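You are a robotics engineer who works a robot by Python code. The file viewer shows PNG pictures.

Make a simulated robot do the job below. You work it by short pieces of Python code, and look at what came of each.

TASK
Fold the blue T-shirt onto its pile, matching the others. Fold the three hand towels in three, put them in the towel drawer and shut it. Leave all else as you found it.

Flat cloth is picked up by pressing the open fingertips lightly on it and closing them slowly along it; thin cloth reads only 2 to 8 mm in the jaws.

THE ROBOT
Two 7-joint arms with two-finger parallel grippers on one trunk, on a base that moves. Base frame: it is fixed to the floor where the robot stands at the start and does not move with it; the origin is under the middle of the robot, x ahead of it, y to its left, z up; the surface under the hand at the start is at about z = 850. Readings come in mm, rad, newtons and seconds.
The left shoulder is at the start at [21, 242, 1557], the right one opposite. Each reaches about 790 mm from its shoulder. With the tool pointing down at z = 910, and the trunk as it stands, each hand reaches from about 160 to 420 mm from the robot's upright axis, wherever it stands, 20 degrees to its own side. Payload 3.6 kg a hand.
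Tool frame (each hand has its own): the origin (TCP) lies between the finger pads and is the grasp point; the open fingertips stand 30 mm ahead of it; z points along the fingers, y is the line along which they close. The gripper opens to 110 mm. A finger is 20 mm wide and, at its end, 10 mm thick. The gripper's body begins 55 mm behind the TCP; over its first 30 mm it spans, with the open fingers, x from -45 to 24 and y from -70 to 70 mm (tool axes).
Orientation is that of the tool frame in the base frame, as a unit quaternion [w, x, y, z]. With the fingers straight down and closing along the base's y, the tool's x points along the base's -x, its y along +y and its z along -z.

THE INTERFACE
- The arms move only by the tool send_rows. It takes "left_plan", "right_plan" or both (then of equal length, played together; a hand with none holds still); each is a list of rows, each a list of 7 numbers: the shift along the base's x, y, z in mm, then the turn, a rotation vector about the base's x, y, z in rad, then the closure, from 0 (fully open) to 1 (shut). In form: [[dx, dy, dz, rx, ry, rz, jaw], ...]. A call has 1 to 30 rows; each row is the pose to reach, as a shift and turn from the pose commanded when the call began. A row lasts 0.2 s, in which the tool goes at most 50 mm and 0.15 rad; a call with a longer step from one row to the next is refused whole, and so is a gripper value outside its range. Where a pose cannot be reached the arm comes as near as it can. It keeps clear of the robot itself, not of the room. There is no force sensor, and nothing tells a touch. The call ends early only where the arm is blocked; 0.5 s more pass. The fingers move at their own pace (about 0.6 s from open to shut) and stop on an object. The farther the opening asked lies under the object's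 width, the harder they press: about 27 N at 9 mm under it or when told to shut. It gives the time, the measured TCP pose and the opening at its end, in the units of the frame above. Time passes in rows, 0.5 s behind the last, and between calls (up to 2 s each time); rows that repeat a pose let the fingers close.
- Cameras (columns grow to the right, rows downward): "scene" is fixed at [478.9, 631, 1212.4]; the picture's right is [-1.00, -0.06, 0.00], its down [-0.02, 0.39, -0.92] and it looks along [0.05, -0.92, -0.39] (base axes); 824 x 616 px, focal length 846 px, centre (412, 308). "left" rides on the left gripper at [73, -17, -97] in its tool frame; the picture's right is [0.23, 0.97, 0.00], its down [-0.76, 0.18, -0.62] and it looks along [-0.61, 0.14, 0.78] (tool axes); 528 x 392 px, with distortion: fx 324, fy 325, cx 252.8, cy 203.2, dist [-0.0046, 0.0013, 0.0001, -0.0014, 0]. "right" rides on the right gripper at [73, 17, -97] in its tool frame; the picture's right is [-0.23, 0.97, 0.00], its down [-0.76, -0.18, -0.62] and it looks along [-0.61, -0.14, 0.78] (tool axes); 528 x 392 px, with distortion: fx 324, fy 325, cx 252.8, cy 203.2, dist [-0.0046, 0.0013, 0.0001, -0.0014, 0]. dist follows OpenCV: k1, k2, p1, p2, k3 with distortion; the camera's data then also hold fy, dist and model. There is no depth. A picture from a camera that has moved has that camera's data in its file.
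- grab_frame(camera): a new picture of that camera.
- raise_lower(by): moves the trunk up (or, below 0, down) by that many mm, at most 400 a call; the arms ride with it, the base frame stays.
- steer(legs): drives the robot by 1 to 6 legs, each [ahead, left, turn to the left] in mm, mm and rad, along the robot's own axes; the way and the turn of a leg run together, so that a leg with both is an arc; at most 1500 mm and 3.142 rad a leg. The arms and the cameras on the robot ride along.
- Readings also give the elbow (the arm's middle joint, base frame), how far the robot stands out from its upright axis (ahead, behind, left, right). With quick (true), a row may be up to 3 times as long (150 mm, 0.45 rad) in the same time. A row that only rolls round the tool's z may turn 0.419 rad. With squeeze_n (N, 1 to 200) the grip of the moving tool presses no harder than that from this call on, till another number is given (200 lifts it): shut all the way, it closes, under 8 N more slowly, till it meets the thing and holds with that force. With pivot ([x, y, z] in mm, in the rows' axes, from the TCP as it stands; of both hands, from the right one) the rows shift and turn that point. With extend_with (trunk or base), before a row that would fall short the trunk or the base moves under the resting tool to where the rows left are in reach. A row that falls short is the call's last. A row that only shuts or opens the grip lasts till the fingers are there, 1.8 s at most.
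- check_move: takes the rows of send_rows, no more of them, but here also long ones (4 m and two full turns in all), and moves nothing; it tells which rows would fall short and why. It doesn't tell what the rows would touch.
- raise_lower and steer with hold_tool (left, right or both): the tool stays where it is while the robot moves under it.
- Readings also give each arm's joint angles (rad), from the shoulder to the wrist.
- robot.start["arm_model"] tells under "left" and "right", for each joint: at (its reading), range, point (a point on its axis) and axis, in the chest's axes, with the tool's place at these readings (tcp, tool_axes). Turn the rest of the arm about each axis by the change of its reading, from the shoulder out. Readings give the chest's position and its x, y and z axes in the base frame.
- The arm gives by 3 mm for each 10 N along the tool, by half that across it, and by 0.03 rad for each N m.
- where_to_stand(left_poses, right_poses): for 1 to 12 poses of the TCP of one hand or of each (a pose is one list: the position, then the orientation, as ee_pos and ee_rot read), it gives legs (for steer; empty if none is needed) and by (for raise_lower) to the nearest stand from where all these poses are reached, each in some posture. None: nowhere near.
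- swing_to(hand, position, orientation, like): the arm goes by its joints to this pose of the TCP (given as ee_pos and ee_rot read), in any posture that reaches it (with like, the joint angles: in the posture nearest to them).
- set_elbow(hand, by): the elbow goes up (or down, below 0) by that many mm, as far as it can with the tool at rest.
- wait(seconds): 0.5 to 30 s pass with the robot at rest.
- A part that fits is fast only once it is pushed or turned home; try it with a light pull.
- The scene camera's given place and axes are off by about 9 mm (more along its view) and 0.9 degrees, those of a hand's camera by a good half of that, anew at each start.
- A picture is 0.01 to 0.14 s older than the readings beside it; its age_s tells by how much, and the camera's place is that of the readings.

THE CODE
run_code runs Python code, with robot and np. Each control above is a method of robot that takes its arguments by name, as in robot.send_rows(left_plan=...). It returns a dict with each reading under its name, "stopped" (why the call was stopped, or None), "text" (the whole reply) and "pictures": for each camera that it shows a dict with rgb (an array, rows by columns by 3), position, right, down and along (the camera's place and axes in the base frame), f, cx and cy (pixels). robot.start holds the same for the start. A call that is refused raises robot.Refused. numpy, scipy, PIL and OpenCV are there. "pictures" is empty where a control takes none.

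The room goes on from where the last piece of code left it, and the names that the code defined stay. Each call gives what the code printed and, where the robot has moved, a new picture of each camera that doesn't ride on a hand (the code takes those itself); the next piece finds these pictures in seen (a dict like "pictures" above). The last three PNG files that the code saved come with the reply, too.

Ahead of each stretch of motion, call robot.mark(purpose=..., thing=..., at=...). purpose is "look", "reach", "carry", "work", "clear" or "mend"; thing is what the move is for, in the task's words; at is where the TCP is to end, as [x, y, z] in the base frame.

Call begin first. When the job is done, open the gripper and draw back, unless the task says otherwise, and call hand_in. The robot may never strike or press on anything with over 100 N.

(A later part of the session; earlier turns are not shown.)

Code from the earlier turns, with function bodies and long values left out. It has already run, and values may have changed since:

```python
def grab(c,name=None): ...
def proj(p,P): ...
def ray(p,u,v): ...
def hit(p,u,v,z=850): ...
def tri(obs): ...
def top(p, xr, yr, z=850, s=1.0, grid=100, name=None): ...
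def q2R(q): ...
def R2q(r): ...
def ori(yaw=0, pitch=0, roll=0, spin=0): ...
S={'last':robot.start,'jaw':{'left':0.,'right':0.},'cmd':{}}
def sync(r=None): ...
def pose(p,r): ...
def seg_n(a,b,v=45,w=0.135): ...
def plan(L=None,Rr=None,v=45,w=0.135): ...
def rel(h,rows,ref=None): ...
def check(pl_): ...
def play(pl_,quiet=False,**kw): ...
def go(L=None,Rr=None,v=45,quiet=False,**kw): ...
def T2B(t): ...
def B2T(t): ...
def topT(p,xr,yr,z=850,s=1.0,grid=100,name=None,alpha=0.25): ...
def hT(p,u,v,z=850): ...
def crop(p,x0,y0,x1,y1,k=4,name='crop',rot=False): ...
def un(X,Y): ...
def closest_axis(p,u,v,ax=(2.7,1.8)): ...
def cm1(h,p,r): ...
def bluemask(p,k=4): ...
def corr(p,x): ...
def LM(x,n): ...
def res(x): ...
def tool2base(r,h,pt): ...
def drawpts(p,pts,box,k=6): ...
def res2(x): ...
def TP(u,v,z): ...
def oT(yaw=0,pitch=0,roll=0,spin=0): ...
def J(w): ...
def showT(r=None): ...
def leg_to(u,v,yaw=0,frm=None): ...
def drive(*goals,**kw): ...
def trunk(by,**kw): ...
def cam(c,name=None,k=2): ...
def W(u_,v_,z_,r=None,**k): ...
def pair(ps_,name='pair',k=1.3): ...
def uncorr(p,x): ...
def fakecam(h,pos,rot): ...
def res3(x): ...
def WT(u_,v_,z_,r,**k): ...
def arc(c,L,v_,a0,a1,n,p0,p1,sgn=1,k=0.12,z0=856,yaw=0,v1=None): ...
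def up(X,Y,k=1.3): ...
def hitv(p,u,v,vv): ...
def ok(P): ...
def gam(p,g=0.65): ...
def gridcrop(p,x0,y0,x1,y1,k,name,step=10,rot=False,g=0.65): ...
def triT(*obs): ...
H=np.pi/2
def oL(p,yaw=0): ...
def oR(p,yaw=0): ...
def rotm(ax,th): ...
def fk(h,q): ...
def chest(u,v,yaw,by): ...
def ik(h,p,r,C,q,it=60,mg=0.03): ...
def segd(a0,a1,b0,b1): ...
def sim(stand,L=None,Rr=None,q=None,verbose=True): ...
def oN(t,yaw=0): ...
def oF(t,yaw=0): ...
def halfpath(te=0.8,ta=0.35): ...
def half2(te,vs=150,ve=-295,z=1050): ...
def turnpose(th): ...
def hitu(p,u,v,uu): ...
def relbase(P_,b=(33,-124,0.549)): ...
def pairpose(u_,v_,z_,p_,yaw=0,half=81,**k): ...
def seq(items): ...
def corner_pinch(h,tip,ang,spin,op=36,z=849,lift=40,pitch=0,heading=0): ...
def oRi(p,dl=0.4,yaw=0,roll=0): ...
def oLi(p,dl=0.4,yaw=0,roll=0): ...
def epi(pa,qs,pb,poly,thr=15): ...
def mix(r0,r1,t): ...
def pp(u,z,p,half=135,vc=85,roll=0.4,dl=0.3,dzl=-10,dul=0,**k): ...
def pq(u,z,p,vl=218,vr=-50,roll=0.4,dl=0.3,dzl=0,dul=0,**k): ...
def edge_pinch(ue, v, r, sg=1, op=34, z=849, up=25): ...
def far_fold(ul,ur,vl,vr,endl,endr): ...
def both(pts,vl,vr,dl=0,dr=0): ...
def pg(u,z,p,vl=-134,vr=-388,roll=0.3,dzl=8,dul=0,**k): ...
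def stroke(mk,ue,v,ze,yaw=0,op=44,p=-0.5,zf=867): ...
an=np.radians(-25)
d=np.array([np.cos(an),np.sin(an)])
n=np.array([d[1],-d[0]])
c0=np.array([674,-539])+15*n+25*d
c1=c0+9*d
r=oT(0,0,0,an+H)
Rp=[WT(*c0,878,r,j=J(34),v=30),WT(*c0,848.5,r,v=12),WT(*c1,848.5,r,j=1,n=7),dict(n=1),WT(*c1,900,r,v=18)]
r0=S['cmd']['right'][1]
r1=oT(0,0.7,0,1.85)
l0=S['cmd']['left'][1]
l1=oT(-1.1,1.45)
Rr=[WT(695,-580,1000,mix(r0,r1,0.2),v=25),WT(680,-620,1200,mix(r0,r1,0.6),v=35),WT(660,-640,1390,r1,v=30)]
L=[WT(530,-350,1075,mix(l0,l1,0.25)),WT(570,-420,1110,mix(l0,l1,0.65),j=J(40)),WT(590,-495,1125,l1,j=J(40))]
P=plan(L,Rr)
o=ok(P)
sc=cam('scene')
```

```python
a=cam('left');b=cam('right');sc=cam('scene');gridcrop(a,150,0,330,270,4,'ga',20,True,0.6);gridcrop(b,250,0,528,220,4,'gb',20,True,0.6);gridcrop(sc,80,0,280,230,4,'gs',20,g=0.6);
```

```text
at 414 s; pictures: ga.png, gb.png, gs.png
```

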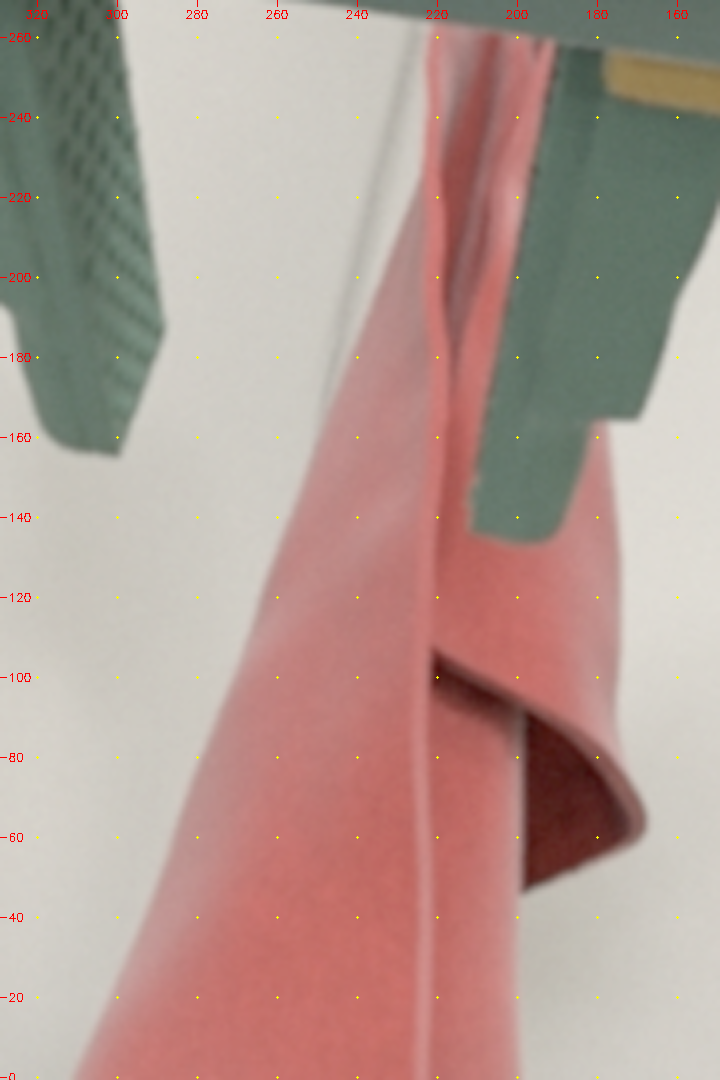

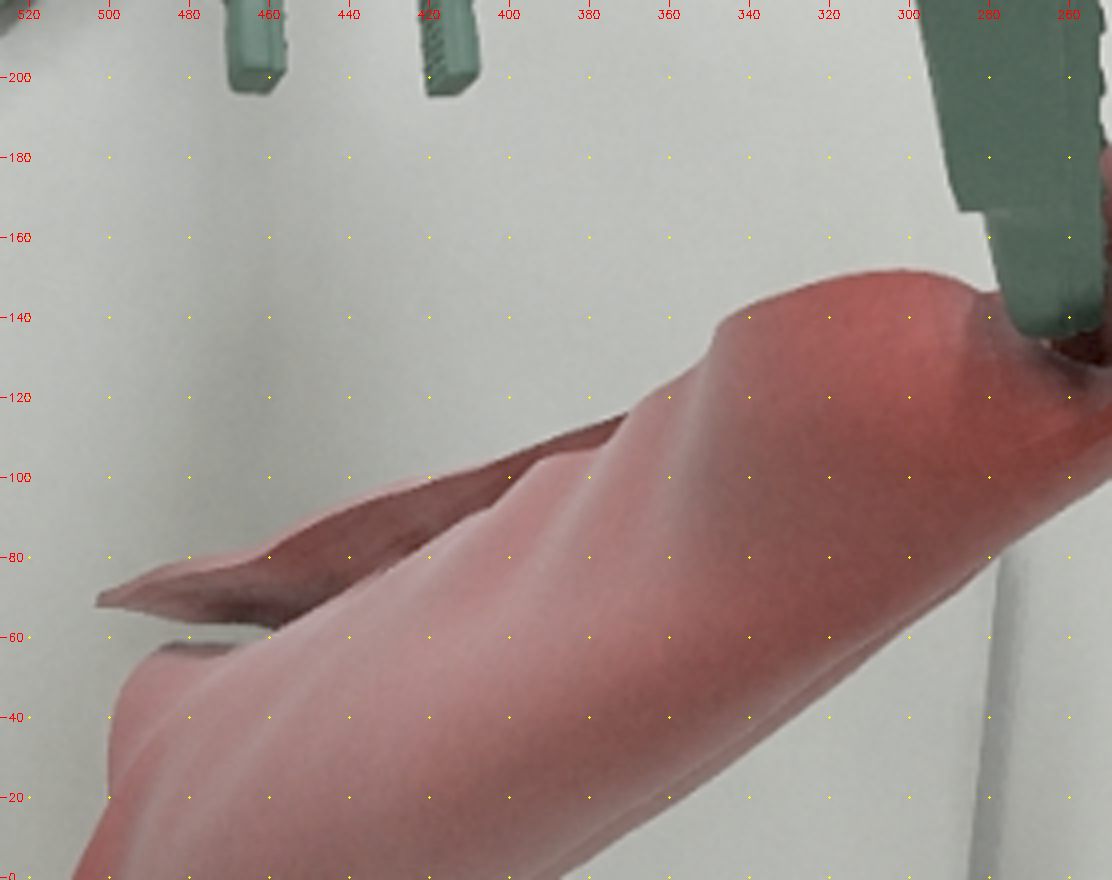

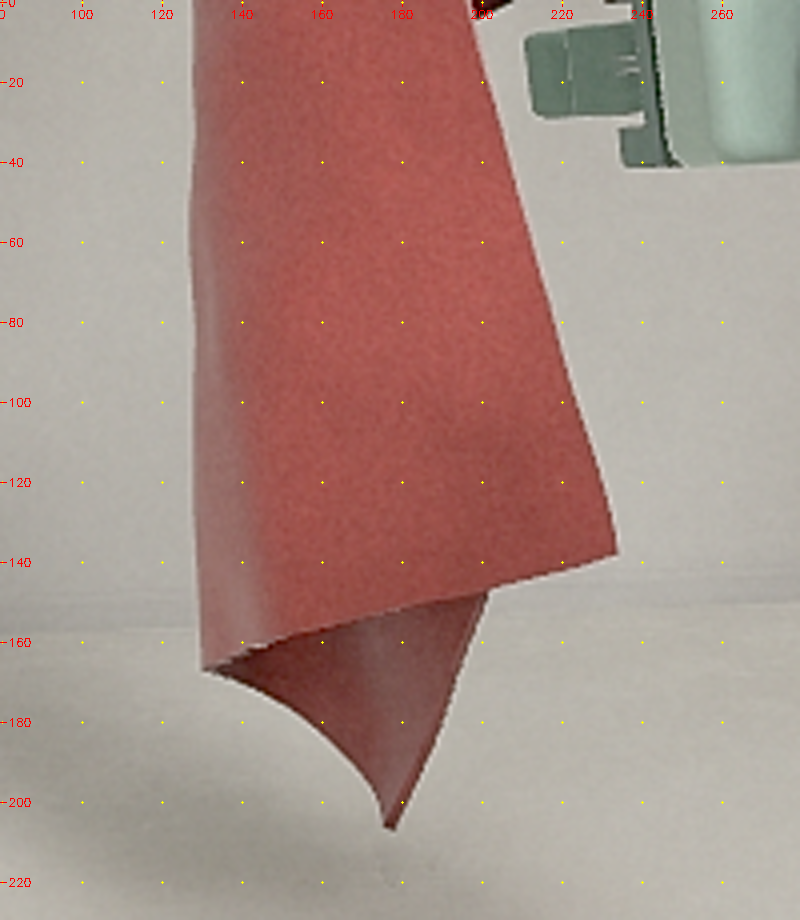

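```python
print('long edge');epi(a,[(220,180),(221,140),(222,105),(224,70),(223,30),(223,2)],sc,[(197,0),(205,30),(213,60),(222,90),(231,120),(234,138)],8)
print('long edge via right');epi(a,[(220,200),(220,180),(221,140),(222,105)],b,[(370,115),(400,105),(440,94),(462,81),(485,76),(503,68)],8)
low=[(221,106),(210,100),(198,93),(185,85),(175,73),(169,63),(180,56),(198,47)]
print('lower edge vs scene');epi(a,low,sc,[(198,5),(203,2),(208,0),(215,-6)],25)
for z in (1135,1150,1165): print(z,[hT(a,*q,z).round().tolist() for q in low[:5]])
print('column',[ (B2T(a['position'])+t*B2T(ray(a,200,40))/np.linalg.norm(ray(a,200,40))).round().tolist() for t in (240,270,300)])
print('D',triT((sc,234,138),(b,503,68)), 'column low', [hT(b,500,40,z).round().tolist() for z in (950,1000,1050)])
gridcrop(sc,180,0,230,30,16,'gs',10,g=0.5);
```

```text
long edge
[220 180] []
[221 140] []
[222 105] []
[224  70] [(0.2, [622.0, -617.0, 1108.0], [204.0, 27.0])]
[223  30] [(0.0, [617.0, -620.0, 1081.0], [210.0, 50.0])]
[223   2] [(0.3, [614.0, -621.0, 1064.0], [214.0, 64.0])]
long edge via right
[220 200] [(0.0, [644.0, -620.0, 1230.0], [393.0, 107.0])]
[220 180] [(0.2, [639.0, -619.0, 1207.0], [409.0, 102.0])]
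[221 140] [(0.0, [630.0, -616.0, 1165.0], [432.0, 96.0])]
[222 105] [(0.2, [625.0, -616.0, 1134.0], [447.0, 90.0])]
lower edge vs scene
[221 106] []
[210 100] []
[198  93] []
[185  85] [(0.0, [612.0, -670.0, 1136.0], [210.0, -1.0])]
[175  73] [(0.0, [611.0, -700.0, 1133.0], [209.0, -1.0])]
[169  63] []
[180  56] [(0.5, [626.0, -735.0, 1124.0], [198.0, 5.0])]
[198  47] [(18.0, [630.0, -711.0, 1117.0], [198.0, 5.0])]
1135 [[624.0, -615.0, 1135.0], [620.0, -628.0, 1135.0], [615.0, -646.0, 1135.0], [611.0, -667.0, 1135.0], [614.0, -708.0, 1135.0]]
1150 [[648.0, -663.0, 1150.0], [643.0, -680.0, 1150.0], [637.0, -700.0, 1150.0], [632.0, -726.0, 1150.0], [635.0, -775.0, 1150.0]]
1165 [[672.0, -712.0, 1165.0], [666.0, -730.0, 1165.0], [659.0, -754.0, 1165.0], [653.0, -784.0, 1165.0], [657.0, -842.0, 1165.0]]
column [[593.0, -600.0, 1088.0], [604.0, -628.0, 1092.0], [615.0, -656.0, 1095.0]]
D (array([ 598., -613.,  976.]), [[0.1, 0.0], [-0.1, -0.0]]) column low [[617.0, -638.0, 950.0], [613.0, -645.0, 1000.0], [608.0, -653.0, 1050.0]]
at 414 s; pictures: gs.png
```

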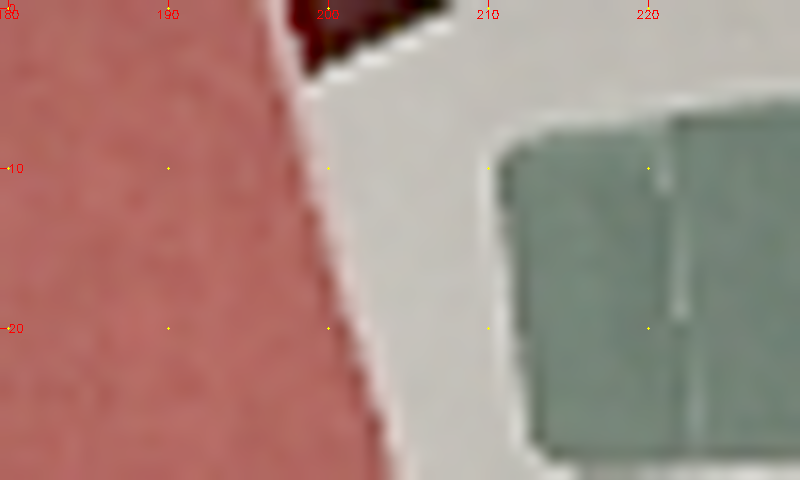

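```python
r=oT(-1.75,1.6)
L=[WT(580,-570,1115,oT(-1.5,1.52),j=J(30)),WT(572,-658,1112,r,v=25),WT(600,-660,1112,r,v=7)]
Rr=[{},{},WT(628,-638,1398,r1,v=7)]
P=plan(L,Rr);o=ok(P);print(o,len(P['left']))
if o[0]:
    robot.mark(purpose='reach',thing='red hand towel',at=[float(x) for x in L[-1]['p']])
    play(P)
a=cam('left');sc=cam('scene');gridcrop(a,100,20,420,300,3,'ga',20,True,0.5);b=cam('right','b')
```

```text
(True, 'every row is in reach') 13
t 419.3 stopped None | baseT [  84. -488.] 0.004 chestT [ 130. -487. 1210.] bow 0.128
   left [ 605.6 -630.5 1110.4] w 29.5 elbow [ 422. -258. 1054.] [ 1.13  0.03 -0.87  1.13  2.5  -1.15 -0.98]
   right [ 608.5 -639.2 1419.7] w 5.9 elbow [ 396. -835. 1371.] [ 2.24  0.43 -1.13  1.4   2.3  -2.45 -0.  ]
at 420 s; pictures: scene, ga.png, b.png
```

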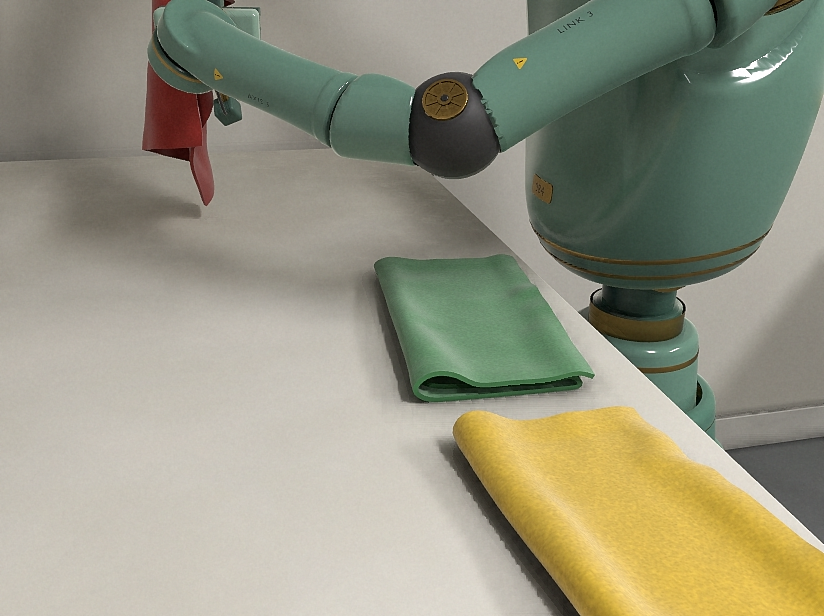

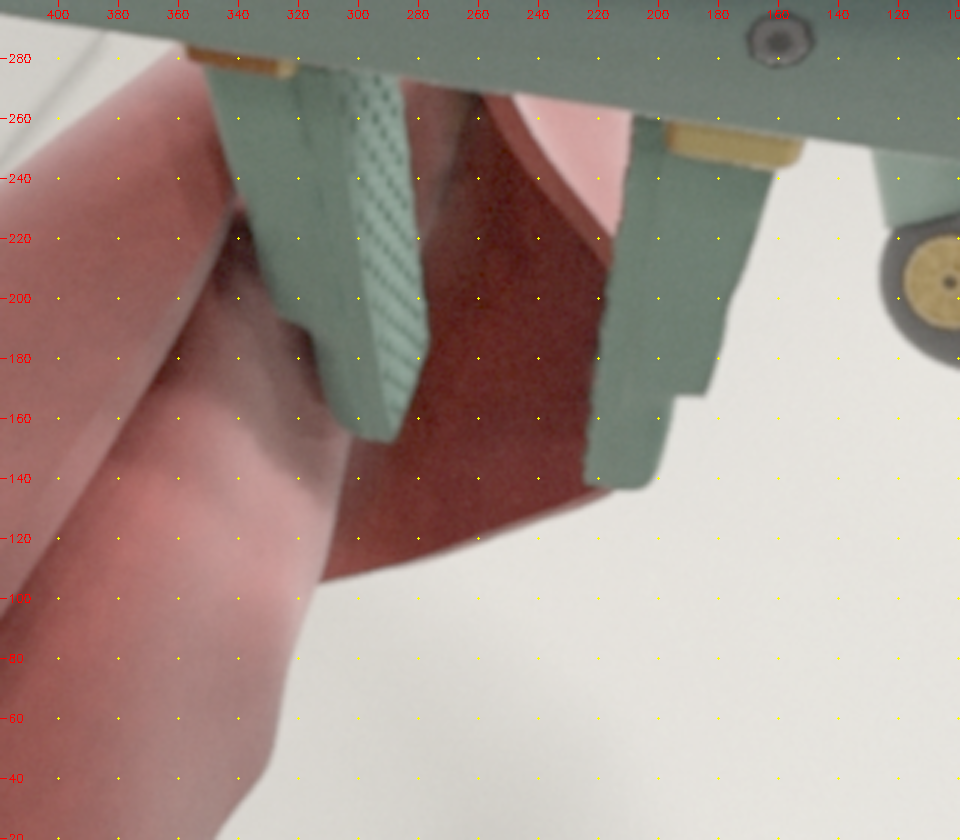

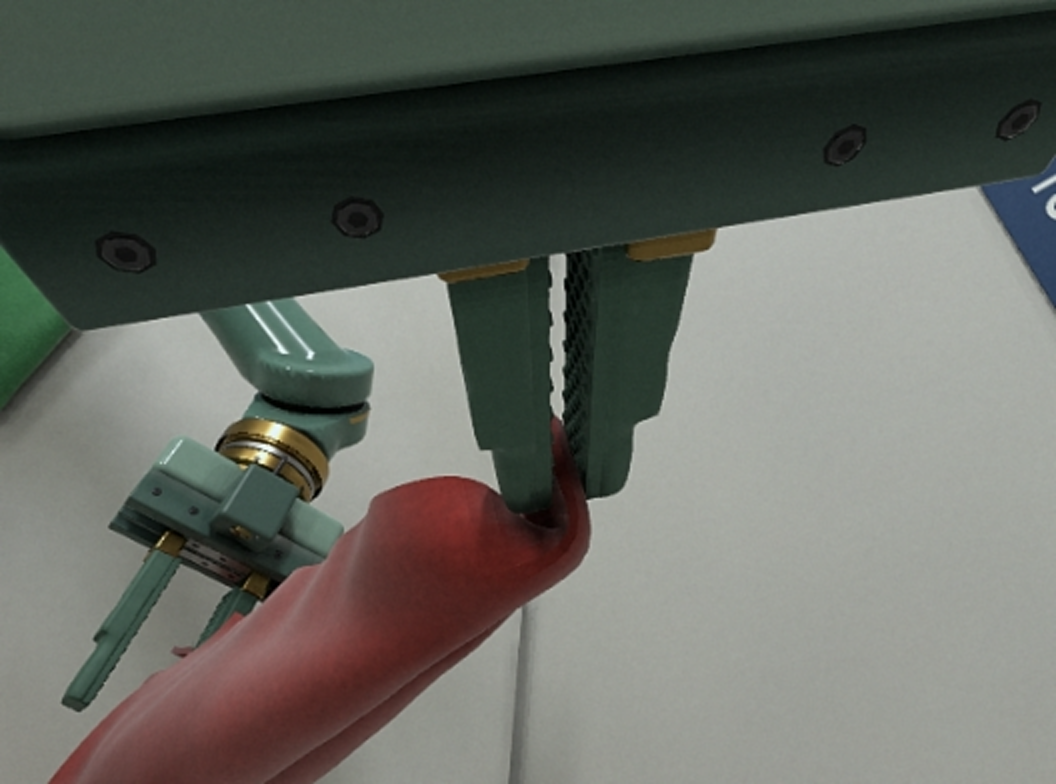

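```python
a=cam('left');b=cam('right');gridcrop(a,180,120,340,300,5,'ga',20,True,0.5);gridcrop(b,360,20,500,140,7,'gb',20,True,0.5)
p0,r0=S['cmd']['left']
for z in (1134,1140,1146):
    print(z,[(r0.inv().apply(hit(a,*q,z)-p0)).round().tolist() for q in [(254,268),(243,248),(230,231),(215,215)]],[hT(a,*q,z).round().tolist() for q in [(254,268),(215,215)]])
    print([proj(b,hit(a,*q,z)).round().tolist() for q in [(254,268),(243,248),(230,231),(215,215)]])
```

```text
1134 [[-23.0, 5.0, -14.0], [-23.0, -1.0, -4.0], [-23.0, -7.0, 5.0], [-22.0, -15.0, 14.0]] [[612.0, -617.0, 1134.0], [588.0, -641.0, 1134.0]]
[[429.0, 82.0], [440.0, 74.0], [452.0, 68.0], [466.0, 62.0]]
1140 [[-29.0, 6.0, -9.0], [-29.0, 0.0, 2.0], [-29.0, -6.0, 12.0], [-28.0, -15.0, 21.0]] [[613.0, -622.0, 1140.0], [587.0, -648.0, 1140.0]]
[[429.0, 78.0], [440.0, 70.0], [453.0, 62.0], [469.0, 56.0]]
1146 [[-35.0, 7.0, -4.0], [-35.0, 1.0, 8.0], [-34.0, -6.0, 18.0], [-34.0, -15.0, 28.0]] [[613.0, -627.0, 1146.0], [586.0, -654.0, 1146.0]]
[[428.0, 74.0], [441.0, 65.0], [455.0, 57.0], [472.0, 50.0]]
at 422 s; pictures: ga.png, gb.png
```

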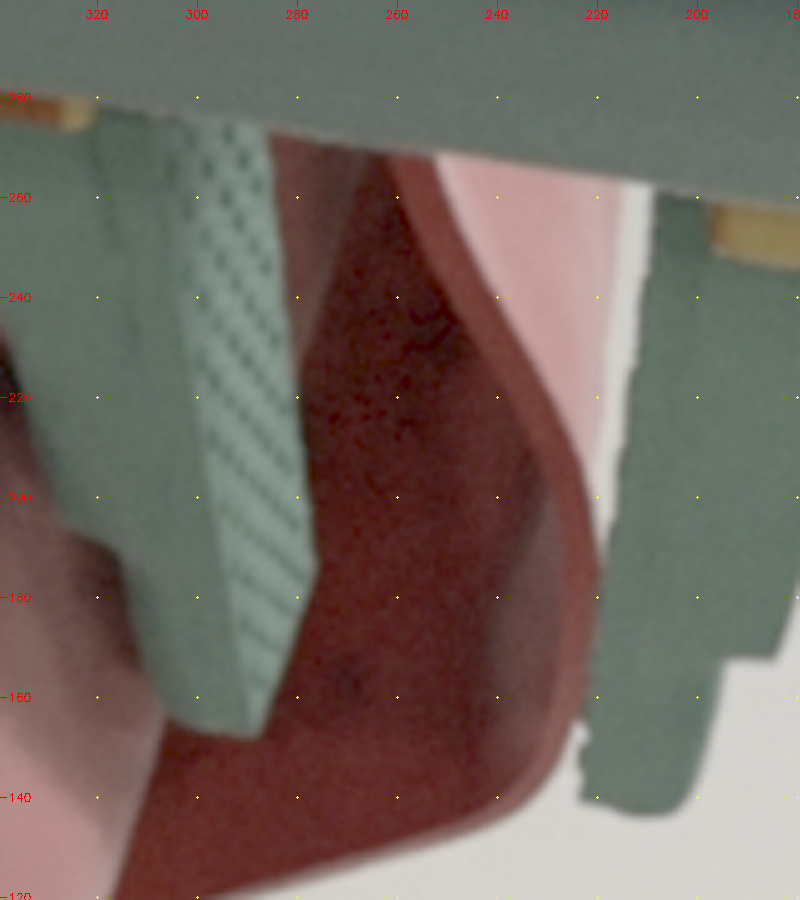

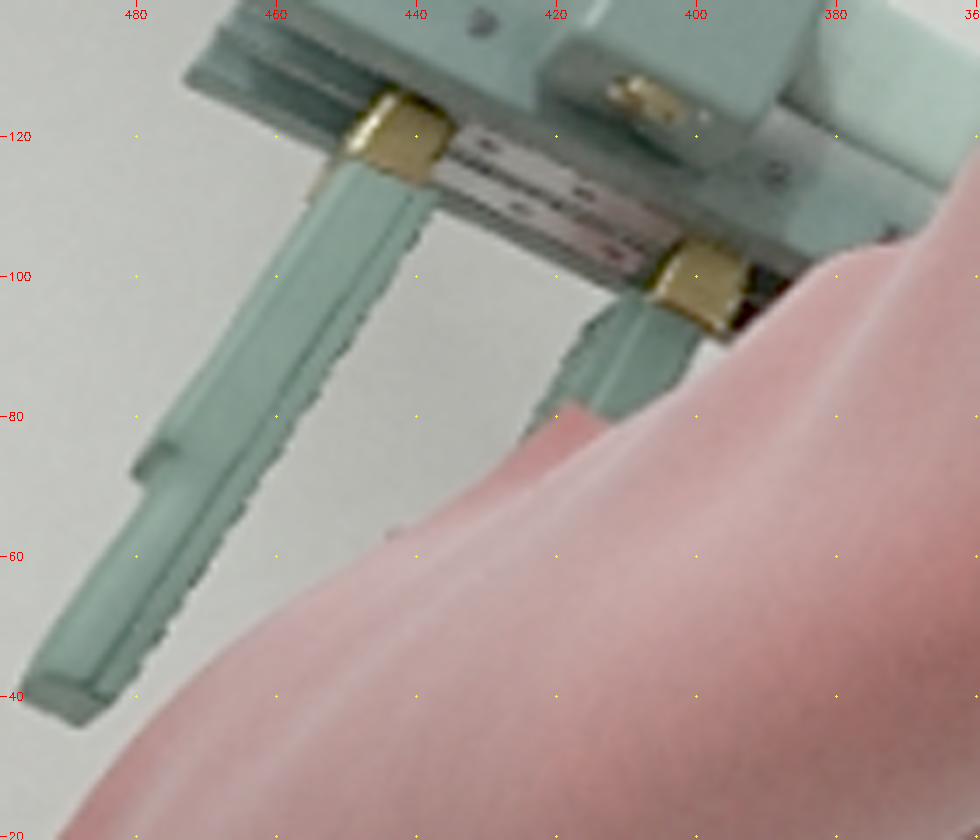

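```python
r=oT(-1.88,1.6)
L=[WT(603,-653,1127,r,j=J(36),v=6)]
P=plan(L);o=ok(P);print(o,len(P['left']))
if o[0]:
    robot.mark(purpose='reach',thing='red hand towel',at=[float(x) for x in L[-1]['p']])
    play(P)
a=cam('left');b=cam('right');gridcrop(a,150,100,380,300,4,'ga',20,True,0.5);gridcrop(b,360,20,500,140,7,'gb',20,True,0.5);
```

```text
(True, 'every row is in reach') 3
t 424.8 stopped None | baseT [  84. -488.] 0.004 chestT [ 130. -487. 1210.] bow 0.128
   left [ 612.6 -624.6 1125.6] w 38.5 elbow [ 430. -285. 1076.] [ 1.19 -0.06 -0.76  0.92  2.58 -1.46 -0.91]
   right [ 608.7 -639.1 1419.5] w 5.9 elbow [ 396. -836. 1371.] [ 2.24  0.43 -1.13  1.4   2.3  -2.45 -0.  ]
at 425 s; pictures: scene, ga.png, gb.png
```

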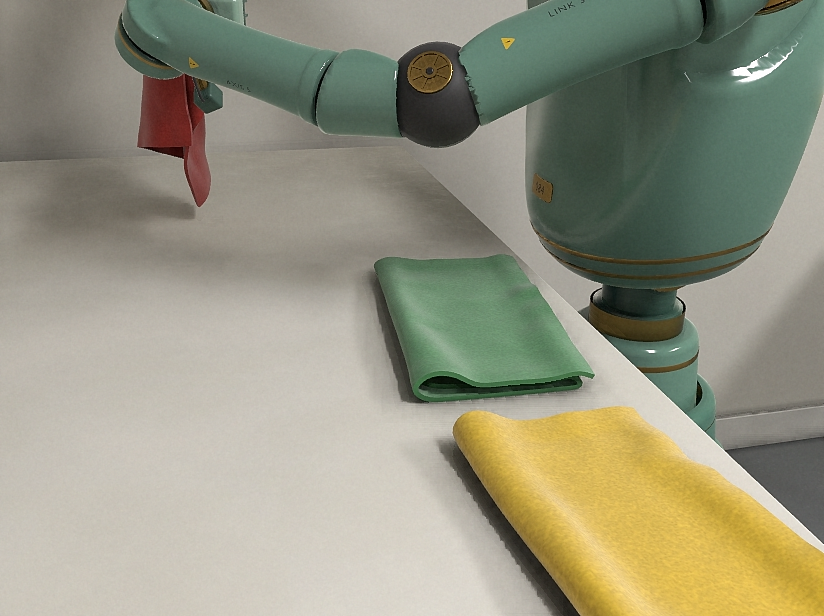

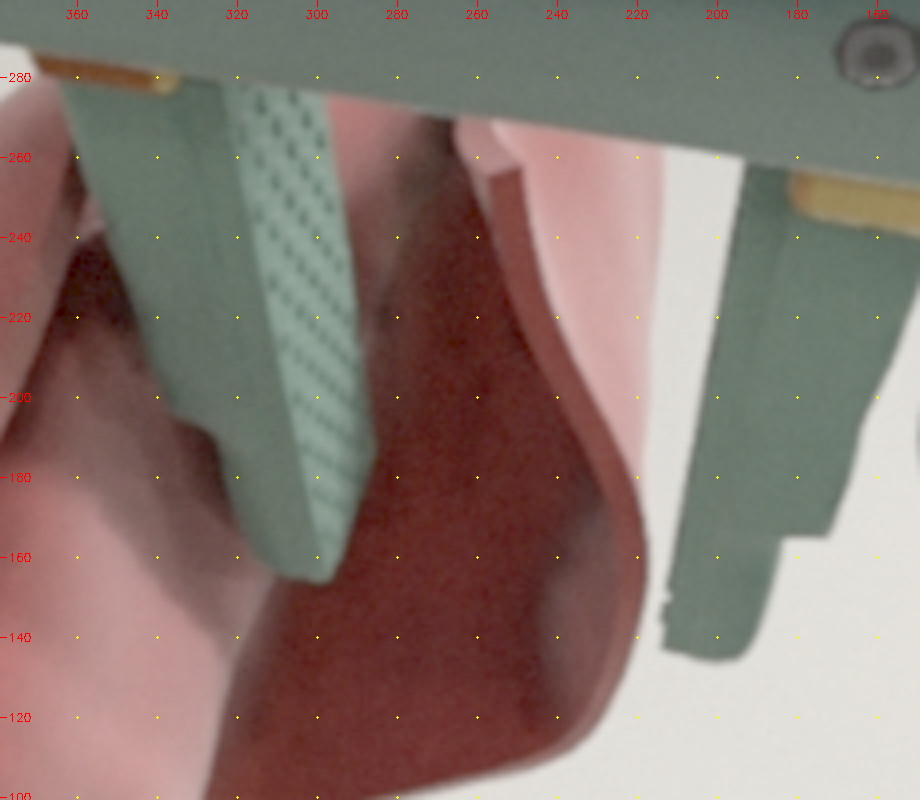

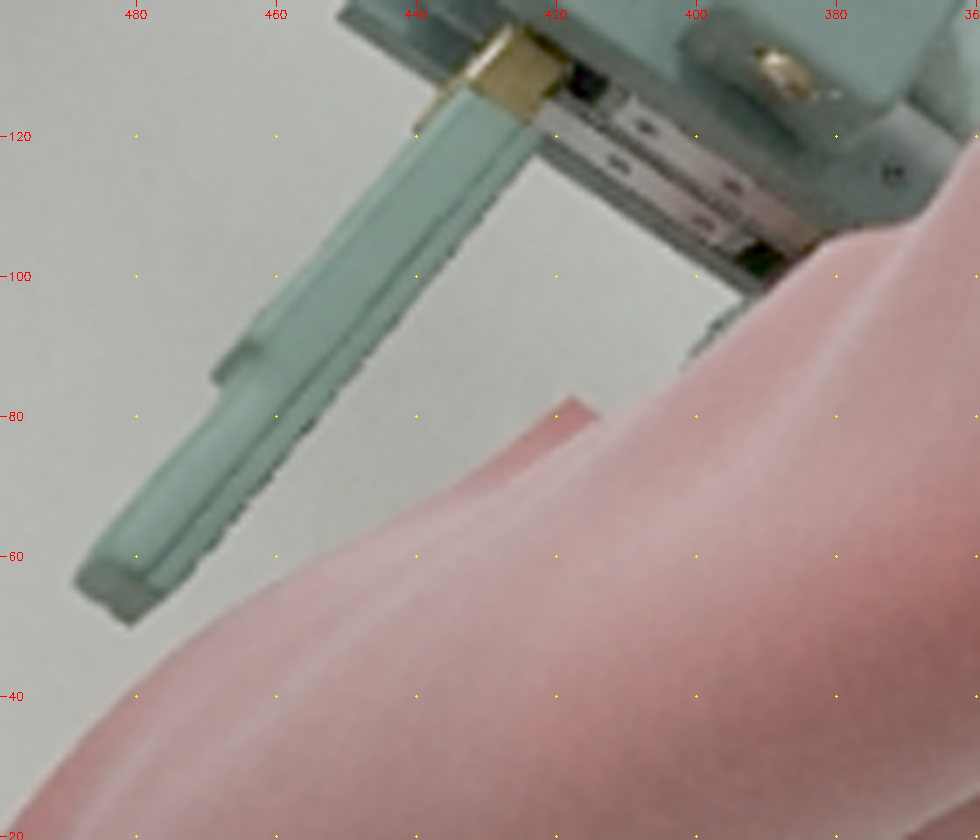

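```python
X,e=tri([(a,253,256),(b,417,82.5)]);p0,r0=S['cmd']['left'];print(B2T(X).round(),e,r0.inv().apply(X-p0).round())
zc=float(np.clip(X[2],1138,1150))
L=[WT(604,-649,zc+12,r,v=8)]
P=plan(L);o=ok(P);print(o,len(P['left']))
if o[0]:
    robot.mark(purpose='reach',thing='red hand towel',at=[float(x) for x in L[-1]['p']])
    play(P)
a=cam('left');b=cam('right');gridcrop(a,150,60,380,300,4,'ga',20,True,0.5);gridcrop(b,360,20,500,140,7,'gb',20,True,0.5);
```

```text
[ 619. -618. 1150.] [array([0.9, 0.9]), array([ 0.6, -0. ])] [-24.   5.  -7.]
(True, 'every row is in reach') 5
t 428.2 stopped None | baseT [  84. -488.] 0.004 chestT [ 130. -487. 1210.] bow 0.128
   left [ 613.3 -621.1 1160.2] w 35.6 elbow [ 435. -285. 1086.] [ 1.22 -0.07 -0.7   0.97  2.54 -1.47 -0.81]
   right [ 608.6 -639.1 1419.6] w 5.9 elbow [ 396. -835. 1371.] [ 2.24  0.43 -1.13  1.4   2.3  -2.45 -0.  ]
at 428 s; pictures: scene, ga.png, gb.png
```

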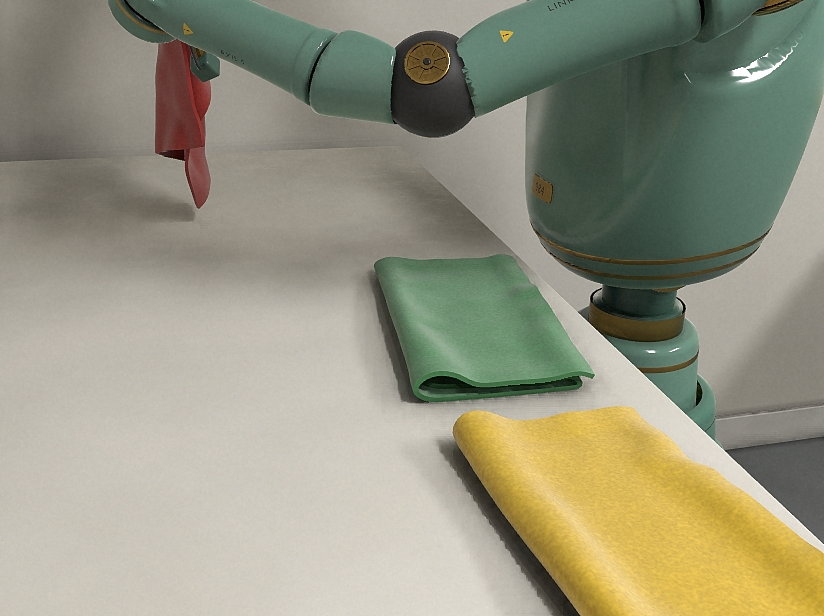

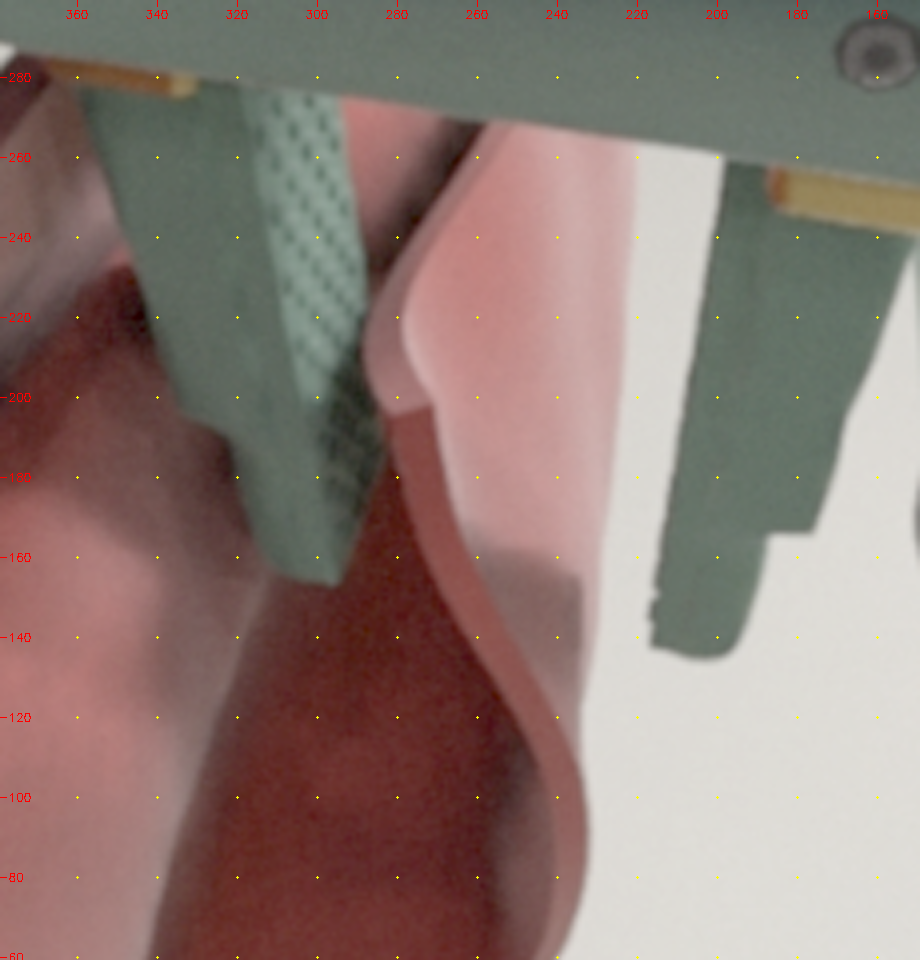

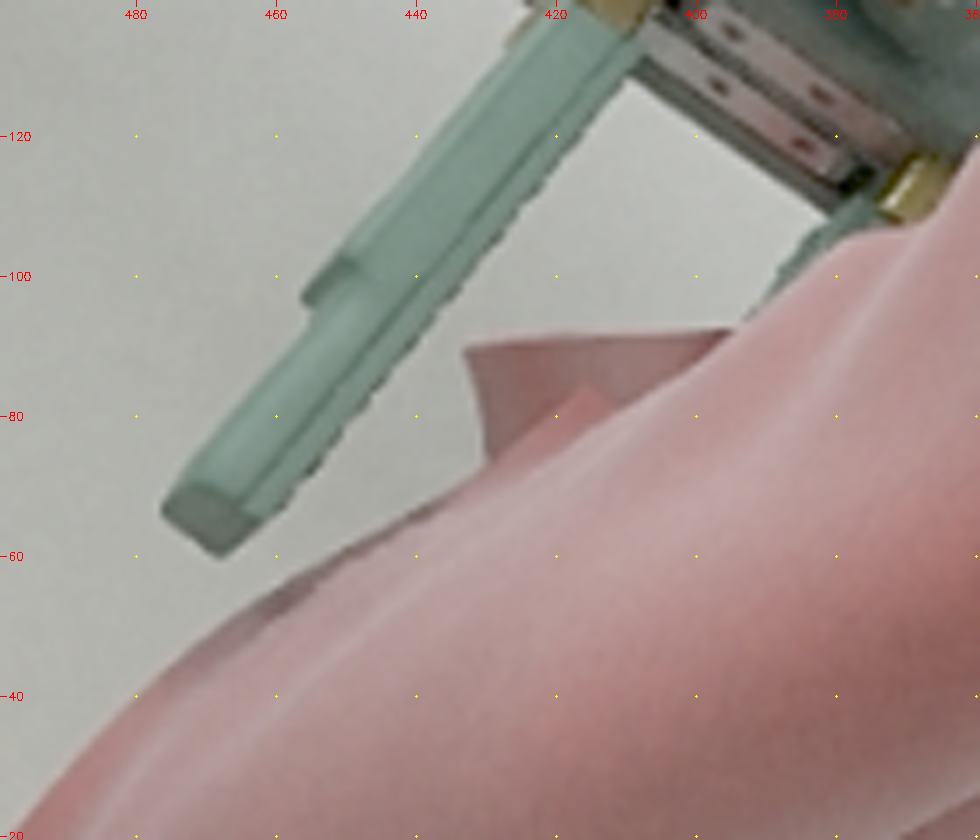

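```python
p0,r0=S['cmd']['left'];w2=dict(p=p0+r0.apply([0,2,-2]),r=r,j=1,n=5)
robot.mark(purpose='reach',thing='red hand towel',at=[float(x) for x in w2['p']])
go([w2,dict(n=1)])
a=cam('left');gridcrop(a,150,60,380,300,4,'ga',20,True,0.5)
l0=S['cmd']['left'][1];rl1=oL(0.95)
L=[];Rr=[]
for t,an,du in ((0.15,0.2,-55),(0.35,0.5,-65),(0.55,0.85,-45),(0.78,1.25,-15),(1.0,H,0)):
    pr=np.array([628+40*t,-638-50*t,1398-10*t]);D=235+30*t
    L.append(WT(pr[0]+du,pr[1]+D*np.sin(an),pr[2]-D*np.cos(an),mix(l0,rl1,t)))
    Rr.append(WT(*pr,oT(0,0.7+0.15*t,0.15*t,1.85+t*(-H+0.15-1.85))))
P=plan(L,Rr,v=32,w=0.2);o=ok(P);print(o,len(P['left']))
sim((84,-488,0,-350),L,Rr);
```

```text
t 430.4 stopped None | baseT [  84. -488.] 0.004 chestT [ 130. -487. 1210.] bow 0.128
   left [ 616.7 -618.9 1159.6] w 3.2 elbow [ 436. -286. 1087.] [ 1.23 -0.07 -0.7   0.95  2.54 -1.49 -0.82]
   right [ 608.7 -639.1 1419.6] w 5.9 elbow [ 396. -835. 1371.] [ 2.24  0.43 -1.13  1.4   2.3  -2.45 -0.  ]
(True, 'every row is in reach') 19
0  l e  0 q[ 1.2  0.2 -0.8  1.5  2.3 -1.3 -0.6] el[ 434. -196. 1078.] r e  0 q[ 2.3  0.5 -1.2  1.4  2.3 -2.3  0.4] el[ 388. -847. 1374.] gap 265
1  l e  0 q[ 1.4  0.5 -0.9  1.8  2.  -1.2 -0.2] el[ 433. -125. 1137.] r e  0 q[ 2.3  0.5 -1.3  1.4  2.2 -2.1  0.9] el[ 377. -864. 1377.] gap 271
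2  l e  0 q[ 1.7  0.6 -1.   1.8  2.  -1.5 -0. ] el[ 428.  -98. 1217.] r e  0 q[ 2.4  0.6 -1.4  1.5  2.2 -2.   1.5] el[ 366. -879. 1378.] gap 273
3  l e  0 q[ 2.   0.5 -1.2  1.7  1.9 -1.8  0.1] el[ 420. -121. 1309.] r e  0 q[ 2.4  0.6 -1.5  1.5  2.1 -1.8  2.1] el[ 354. -894. 1379.] gap 272
4  l e  0 q[ 2.3  0.3 -1.3  1.4  1.9 -2.   0.2] el[ 406. -183. 1377.] r e  0 q[ 2.4  0.7 -1.6  1.5  2.1 -1.7  2.7] el[ 343. -907. 1379.] gap 269
at 431 s; pictures: scene, ga.png
```

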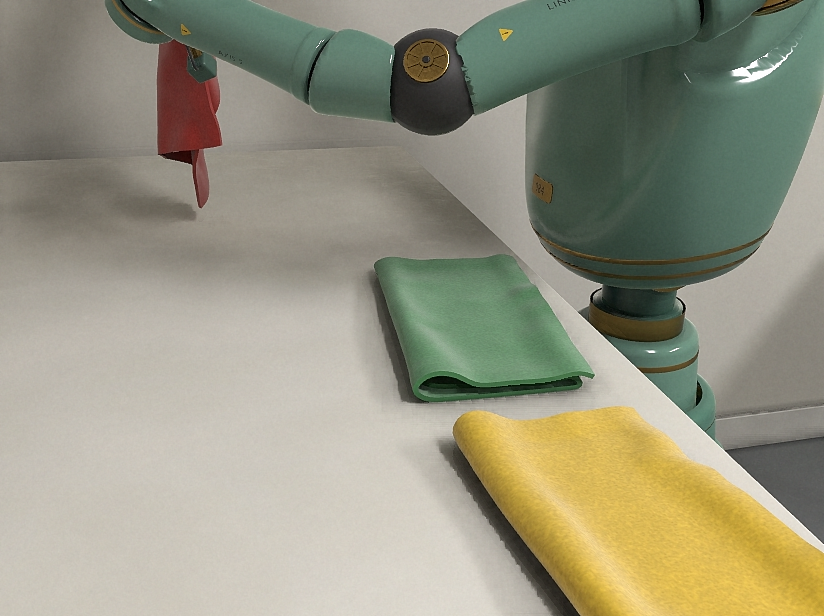

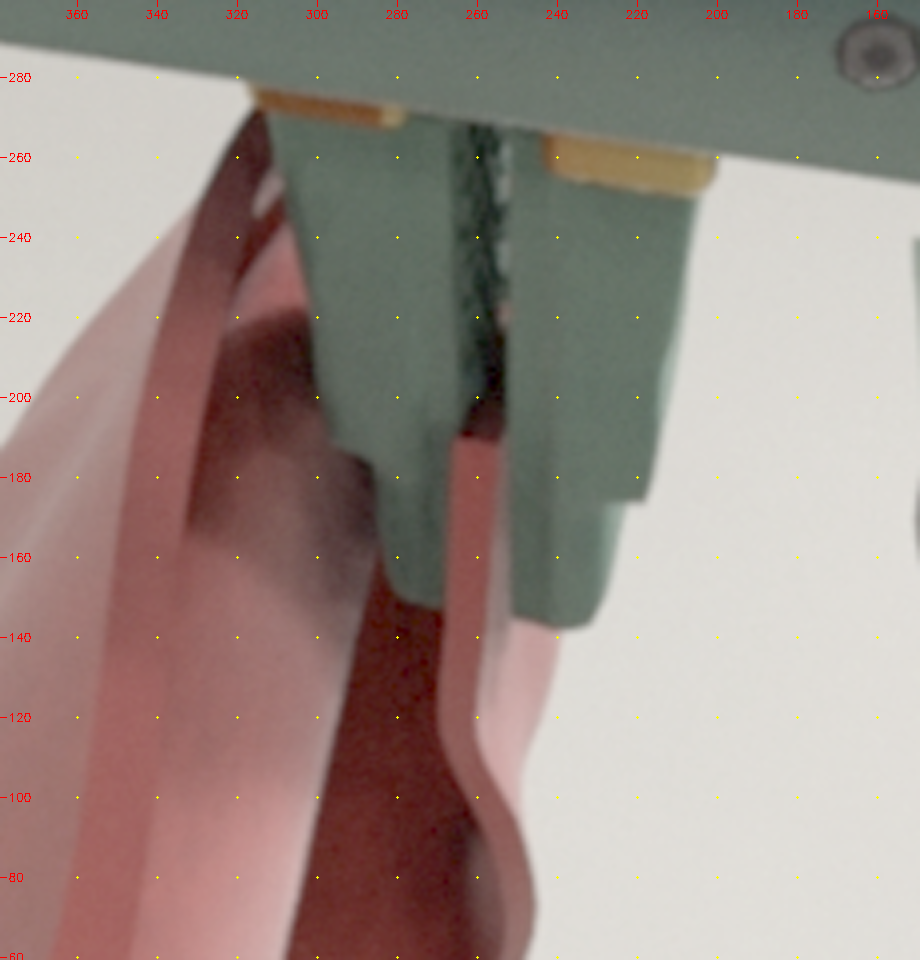

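```python
L=[];Rr=[]
for t,an,du in ((0.15,0.2,-55),(0.35,0.5,-65),(0.55,0.85,-45),(0.78,1.25,-15),(1.0,H,0)):
    pr=np.array([628+50*t,-638-52*t,1398-10*t]);D=235+28*t
    L.append(WT(pr[0]+du,pr[1]+D*np.sin(an),pr[2]-D*np.cos(an),mix(l0,rl1,t)))
    Rr.append(WT(*pr,oT(0,0.7+0.15*t,0.25*t,1.85+t*(-H+0.25-1.85))))
P=plan(L,Rr,v=32,w=0.2);o=ok(P);print(o,len(P['left']))
if o[0]:
    robot.mark(purpose='work',thing='red hand towel',at=[float(x) for x in L[-1]['p']])
    play(P,quick=True)
a=cam('left','a');b=cam('right','b')
def pr_(u,z,p,dl=0.3,roll=0.35,vl=-478,vr=-743,dzl=0,dul=0,**k):
    return WT(u+dul,vl,z+dzl,oL(p),**k),WT(u,vr,z,oRi(p,dl,0,roll),**k)
path=[pr_(680,1340,0.85),pr_(655,1303,0.8),pr_(595,1250,0.75),pr_(500,1163,0.6),pr_(410,1083,0.35),pr_(340,1012,0.1),pr_(325,985,-0.15),pr_(380,950,-0.5),pr_(440,885,-0.72)]
for stn in [(-15,-545,0,-350),(-15,-570,0,-350)]:
    print(stn);sim(stn,[x[0] for x in path],[x[1] for x in path])
```

```text
(False, 'right hand would fall short: row 19 (row 19: joint 6, 7 at its end (1 is at the shoulder); short by 1.0 mm and 0.262 rad; another posture of the arm reaches the last pose; with extend_with the robot looks for a place from which the rows are in reach)') 19
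(-15, -545, 0, -350)
0  l e  0 q[ 2.1  0.1 -1.3  0.9  1.7 -1.8 -0.3] el[ 333. -301. 1345.] r e  0 q[ 2.1  0.6 -1.4  1.1  2.  -1.4  2.1] el[ 303. -931. 1328.] gap 275
1  l e  0 q[ 2.1  0.2 -1.4  1.1  1.7 -1.8 -0.1] el[ 338. -271. 1331.] r e  0 q[ 2.1  0.7 -1.4  1.3  2.  -1.4  2.2] el[ 292. -959. 1313.] gap 275
2  l e  0 q[ 2.1  0.3 -1.4  1.5  1.8 -1.9  0.2] el[ 335. -227. 1319.] r e  1 q[ 2.1  0.9 -1.5  1.7  2.  -1.4  2.4] el[  260. -1005.  1293.] gap 275
3  l e  0 q[ 2.1  0.4 -1.5  1.9  2.  -2.   0.5] el[ 329. -195. 1308.] r e  0 q[ 2.1  1.1 -1.6  2.1  2.  -1.4  2.6] el[  218. -1046.  1267.] gap 275
4  l e  0 q[ 2.   0.5 -1.6  2.1  2.1 -1.9  0.7] el[ 332. -188. 1289.] r e  0 q[ 2.   1.2 -1.6  2.3  2.  -1.4  2.8] el[  191. -1065.  1246.] gap 275
5  l e  0 q[ 1.9  0.5 -1.6  2.2  2.2 -1.8  0.8] el[ 342. -190. 1249.] r e  0 q[ 1.9  1.2 -1.7  2.4  2.1 -1.4  2.8] el[  180. -1072.  1225.] gap 275
6  l e  0 q[ 1.8  0.5 -1.6  2.1  2.3 -1.8  0.6] el[ 345. -189. 1220.] r e  0 q[ 1.8  1.2 -1.8  2.3  2.3 -1.4  2.8] el[  202. -1062.  1221.] gap 275
7  l e  0 q[ 1.6  0.4 -1.7  1.5  2.6 -2.   0.3] el[ 355. -222. 1184.] r e  0 q[ 1.8  0.9 -1.9  1.7  2.7 -1.7  2.6] el[  275. -1008.  1208.] gap 275
8  l e  0 q[ 1.4  0.  -1.5  0.7  2.8 -2.5  0.2] el[ 353. -317. 1113.] r e  0 q[ 1.3  0.6 -1.4  1.   2.8 -2.3  2.7] el[ 315. -926. 1104.] gap 275
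(-15, -570, 0, -350)
0  l e  0 q[ 2.1  0.2 -1.3  1.   1.7 -1.8 -0.3] el[ 334. -303. 1341.] r e  0 q[ 2.1  0.5 -1.4  1.1  2.  -1.4  2.1] el[ 307. -944. 1332.] gap 275
1  l e  0 q[ 2.1  0.3 -1.3  1.2  1.7 -1.8 -0.1] el[ 337. -275. 1327.] r e  0 q[ 2.1  0.6 -1.5  1.3  2.  -1.4  2.3] el[ 298. -972. 1318.] gap 275
2  l e  0 q[ 2.1  0.4 -1.4  1.6  1.8 -1.9  0.2] el[ 331. -231. 1313.] r e  1 q[ 2.1  0.8 -1.5  1.7  1.9 -1.4  2.5] el[  270. -1017.  1300.] gap 275
3  l e  0 q[ 2.   0.5 -1.5  2.   2.  -2.   0.5] el[ 321. -197. 1301.] r e  0 q[ 2.1  1.  -1.6  2.1  1.9 -1.4  2.7] el[  233. -1059.  1275.] gap 275
4  l e  0 q[ 2.   0.6 -1.6  2.2  2.1 -1.9  0.7] el[ 323. -189. 1283.] r e  0 q[ 2.   1.1 -1.7  2.3  2.  -1.4  2.8] el[  211. -1077.  1255.] gap 275
5  l e  0 q[ 1.9  0.6 -1.6  2.3  2.2 -1.8  0.7] el[ 331. -189. 1245.] r e  0 q[ 1.9  1.1 -1.8  2.4  2.  -1.4  2.9] el[  205. -1084.  1232.] gap 275
6  l e  0 q[ 1.8  0.5 -1.6  2.1  2.3 -1.8  0.6] el[ 334. -190. 1218.] r e  0 q[ 1.9  1.1 -1.8  2.3  2.2 -1.4  2.8] el[  224. -1074.  1225.] gap 275
7  l e  0 q[ 1.6  0.4 -1.7  1.6  2.6 -2.   0.2] el[ 349. -226. 1185.] r e  0 q[ 1.8  0.8 -1.9  1.7  2.7 -1.6  2.6] el[  287. -1021.  1209.] gap 275
8  l e  0 q[ 1.4  0.1 -1.5  0.8  2.8 -2.5  0.2] el[ 352. -317. 1112.] r e  0 q[ 1.3  0.5 -1.4  1.1  2.8 -2.2  2.7] el[ 321. -940. 1105.] gap 275
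at 431 s; pictures: scene, a.png, b.png
```

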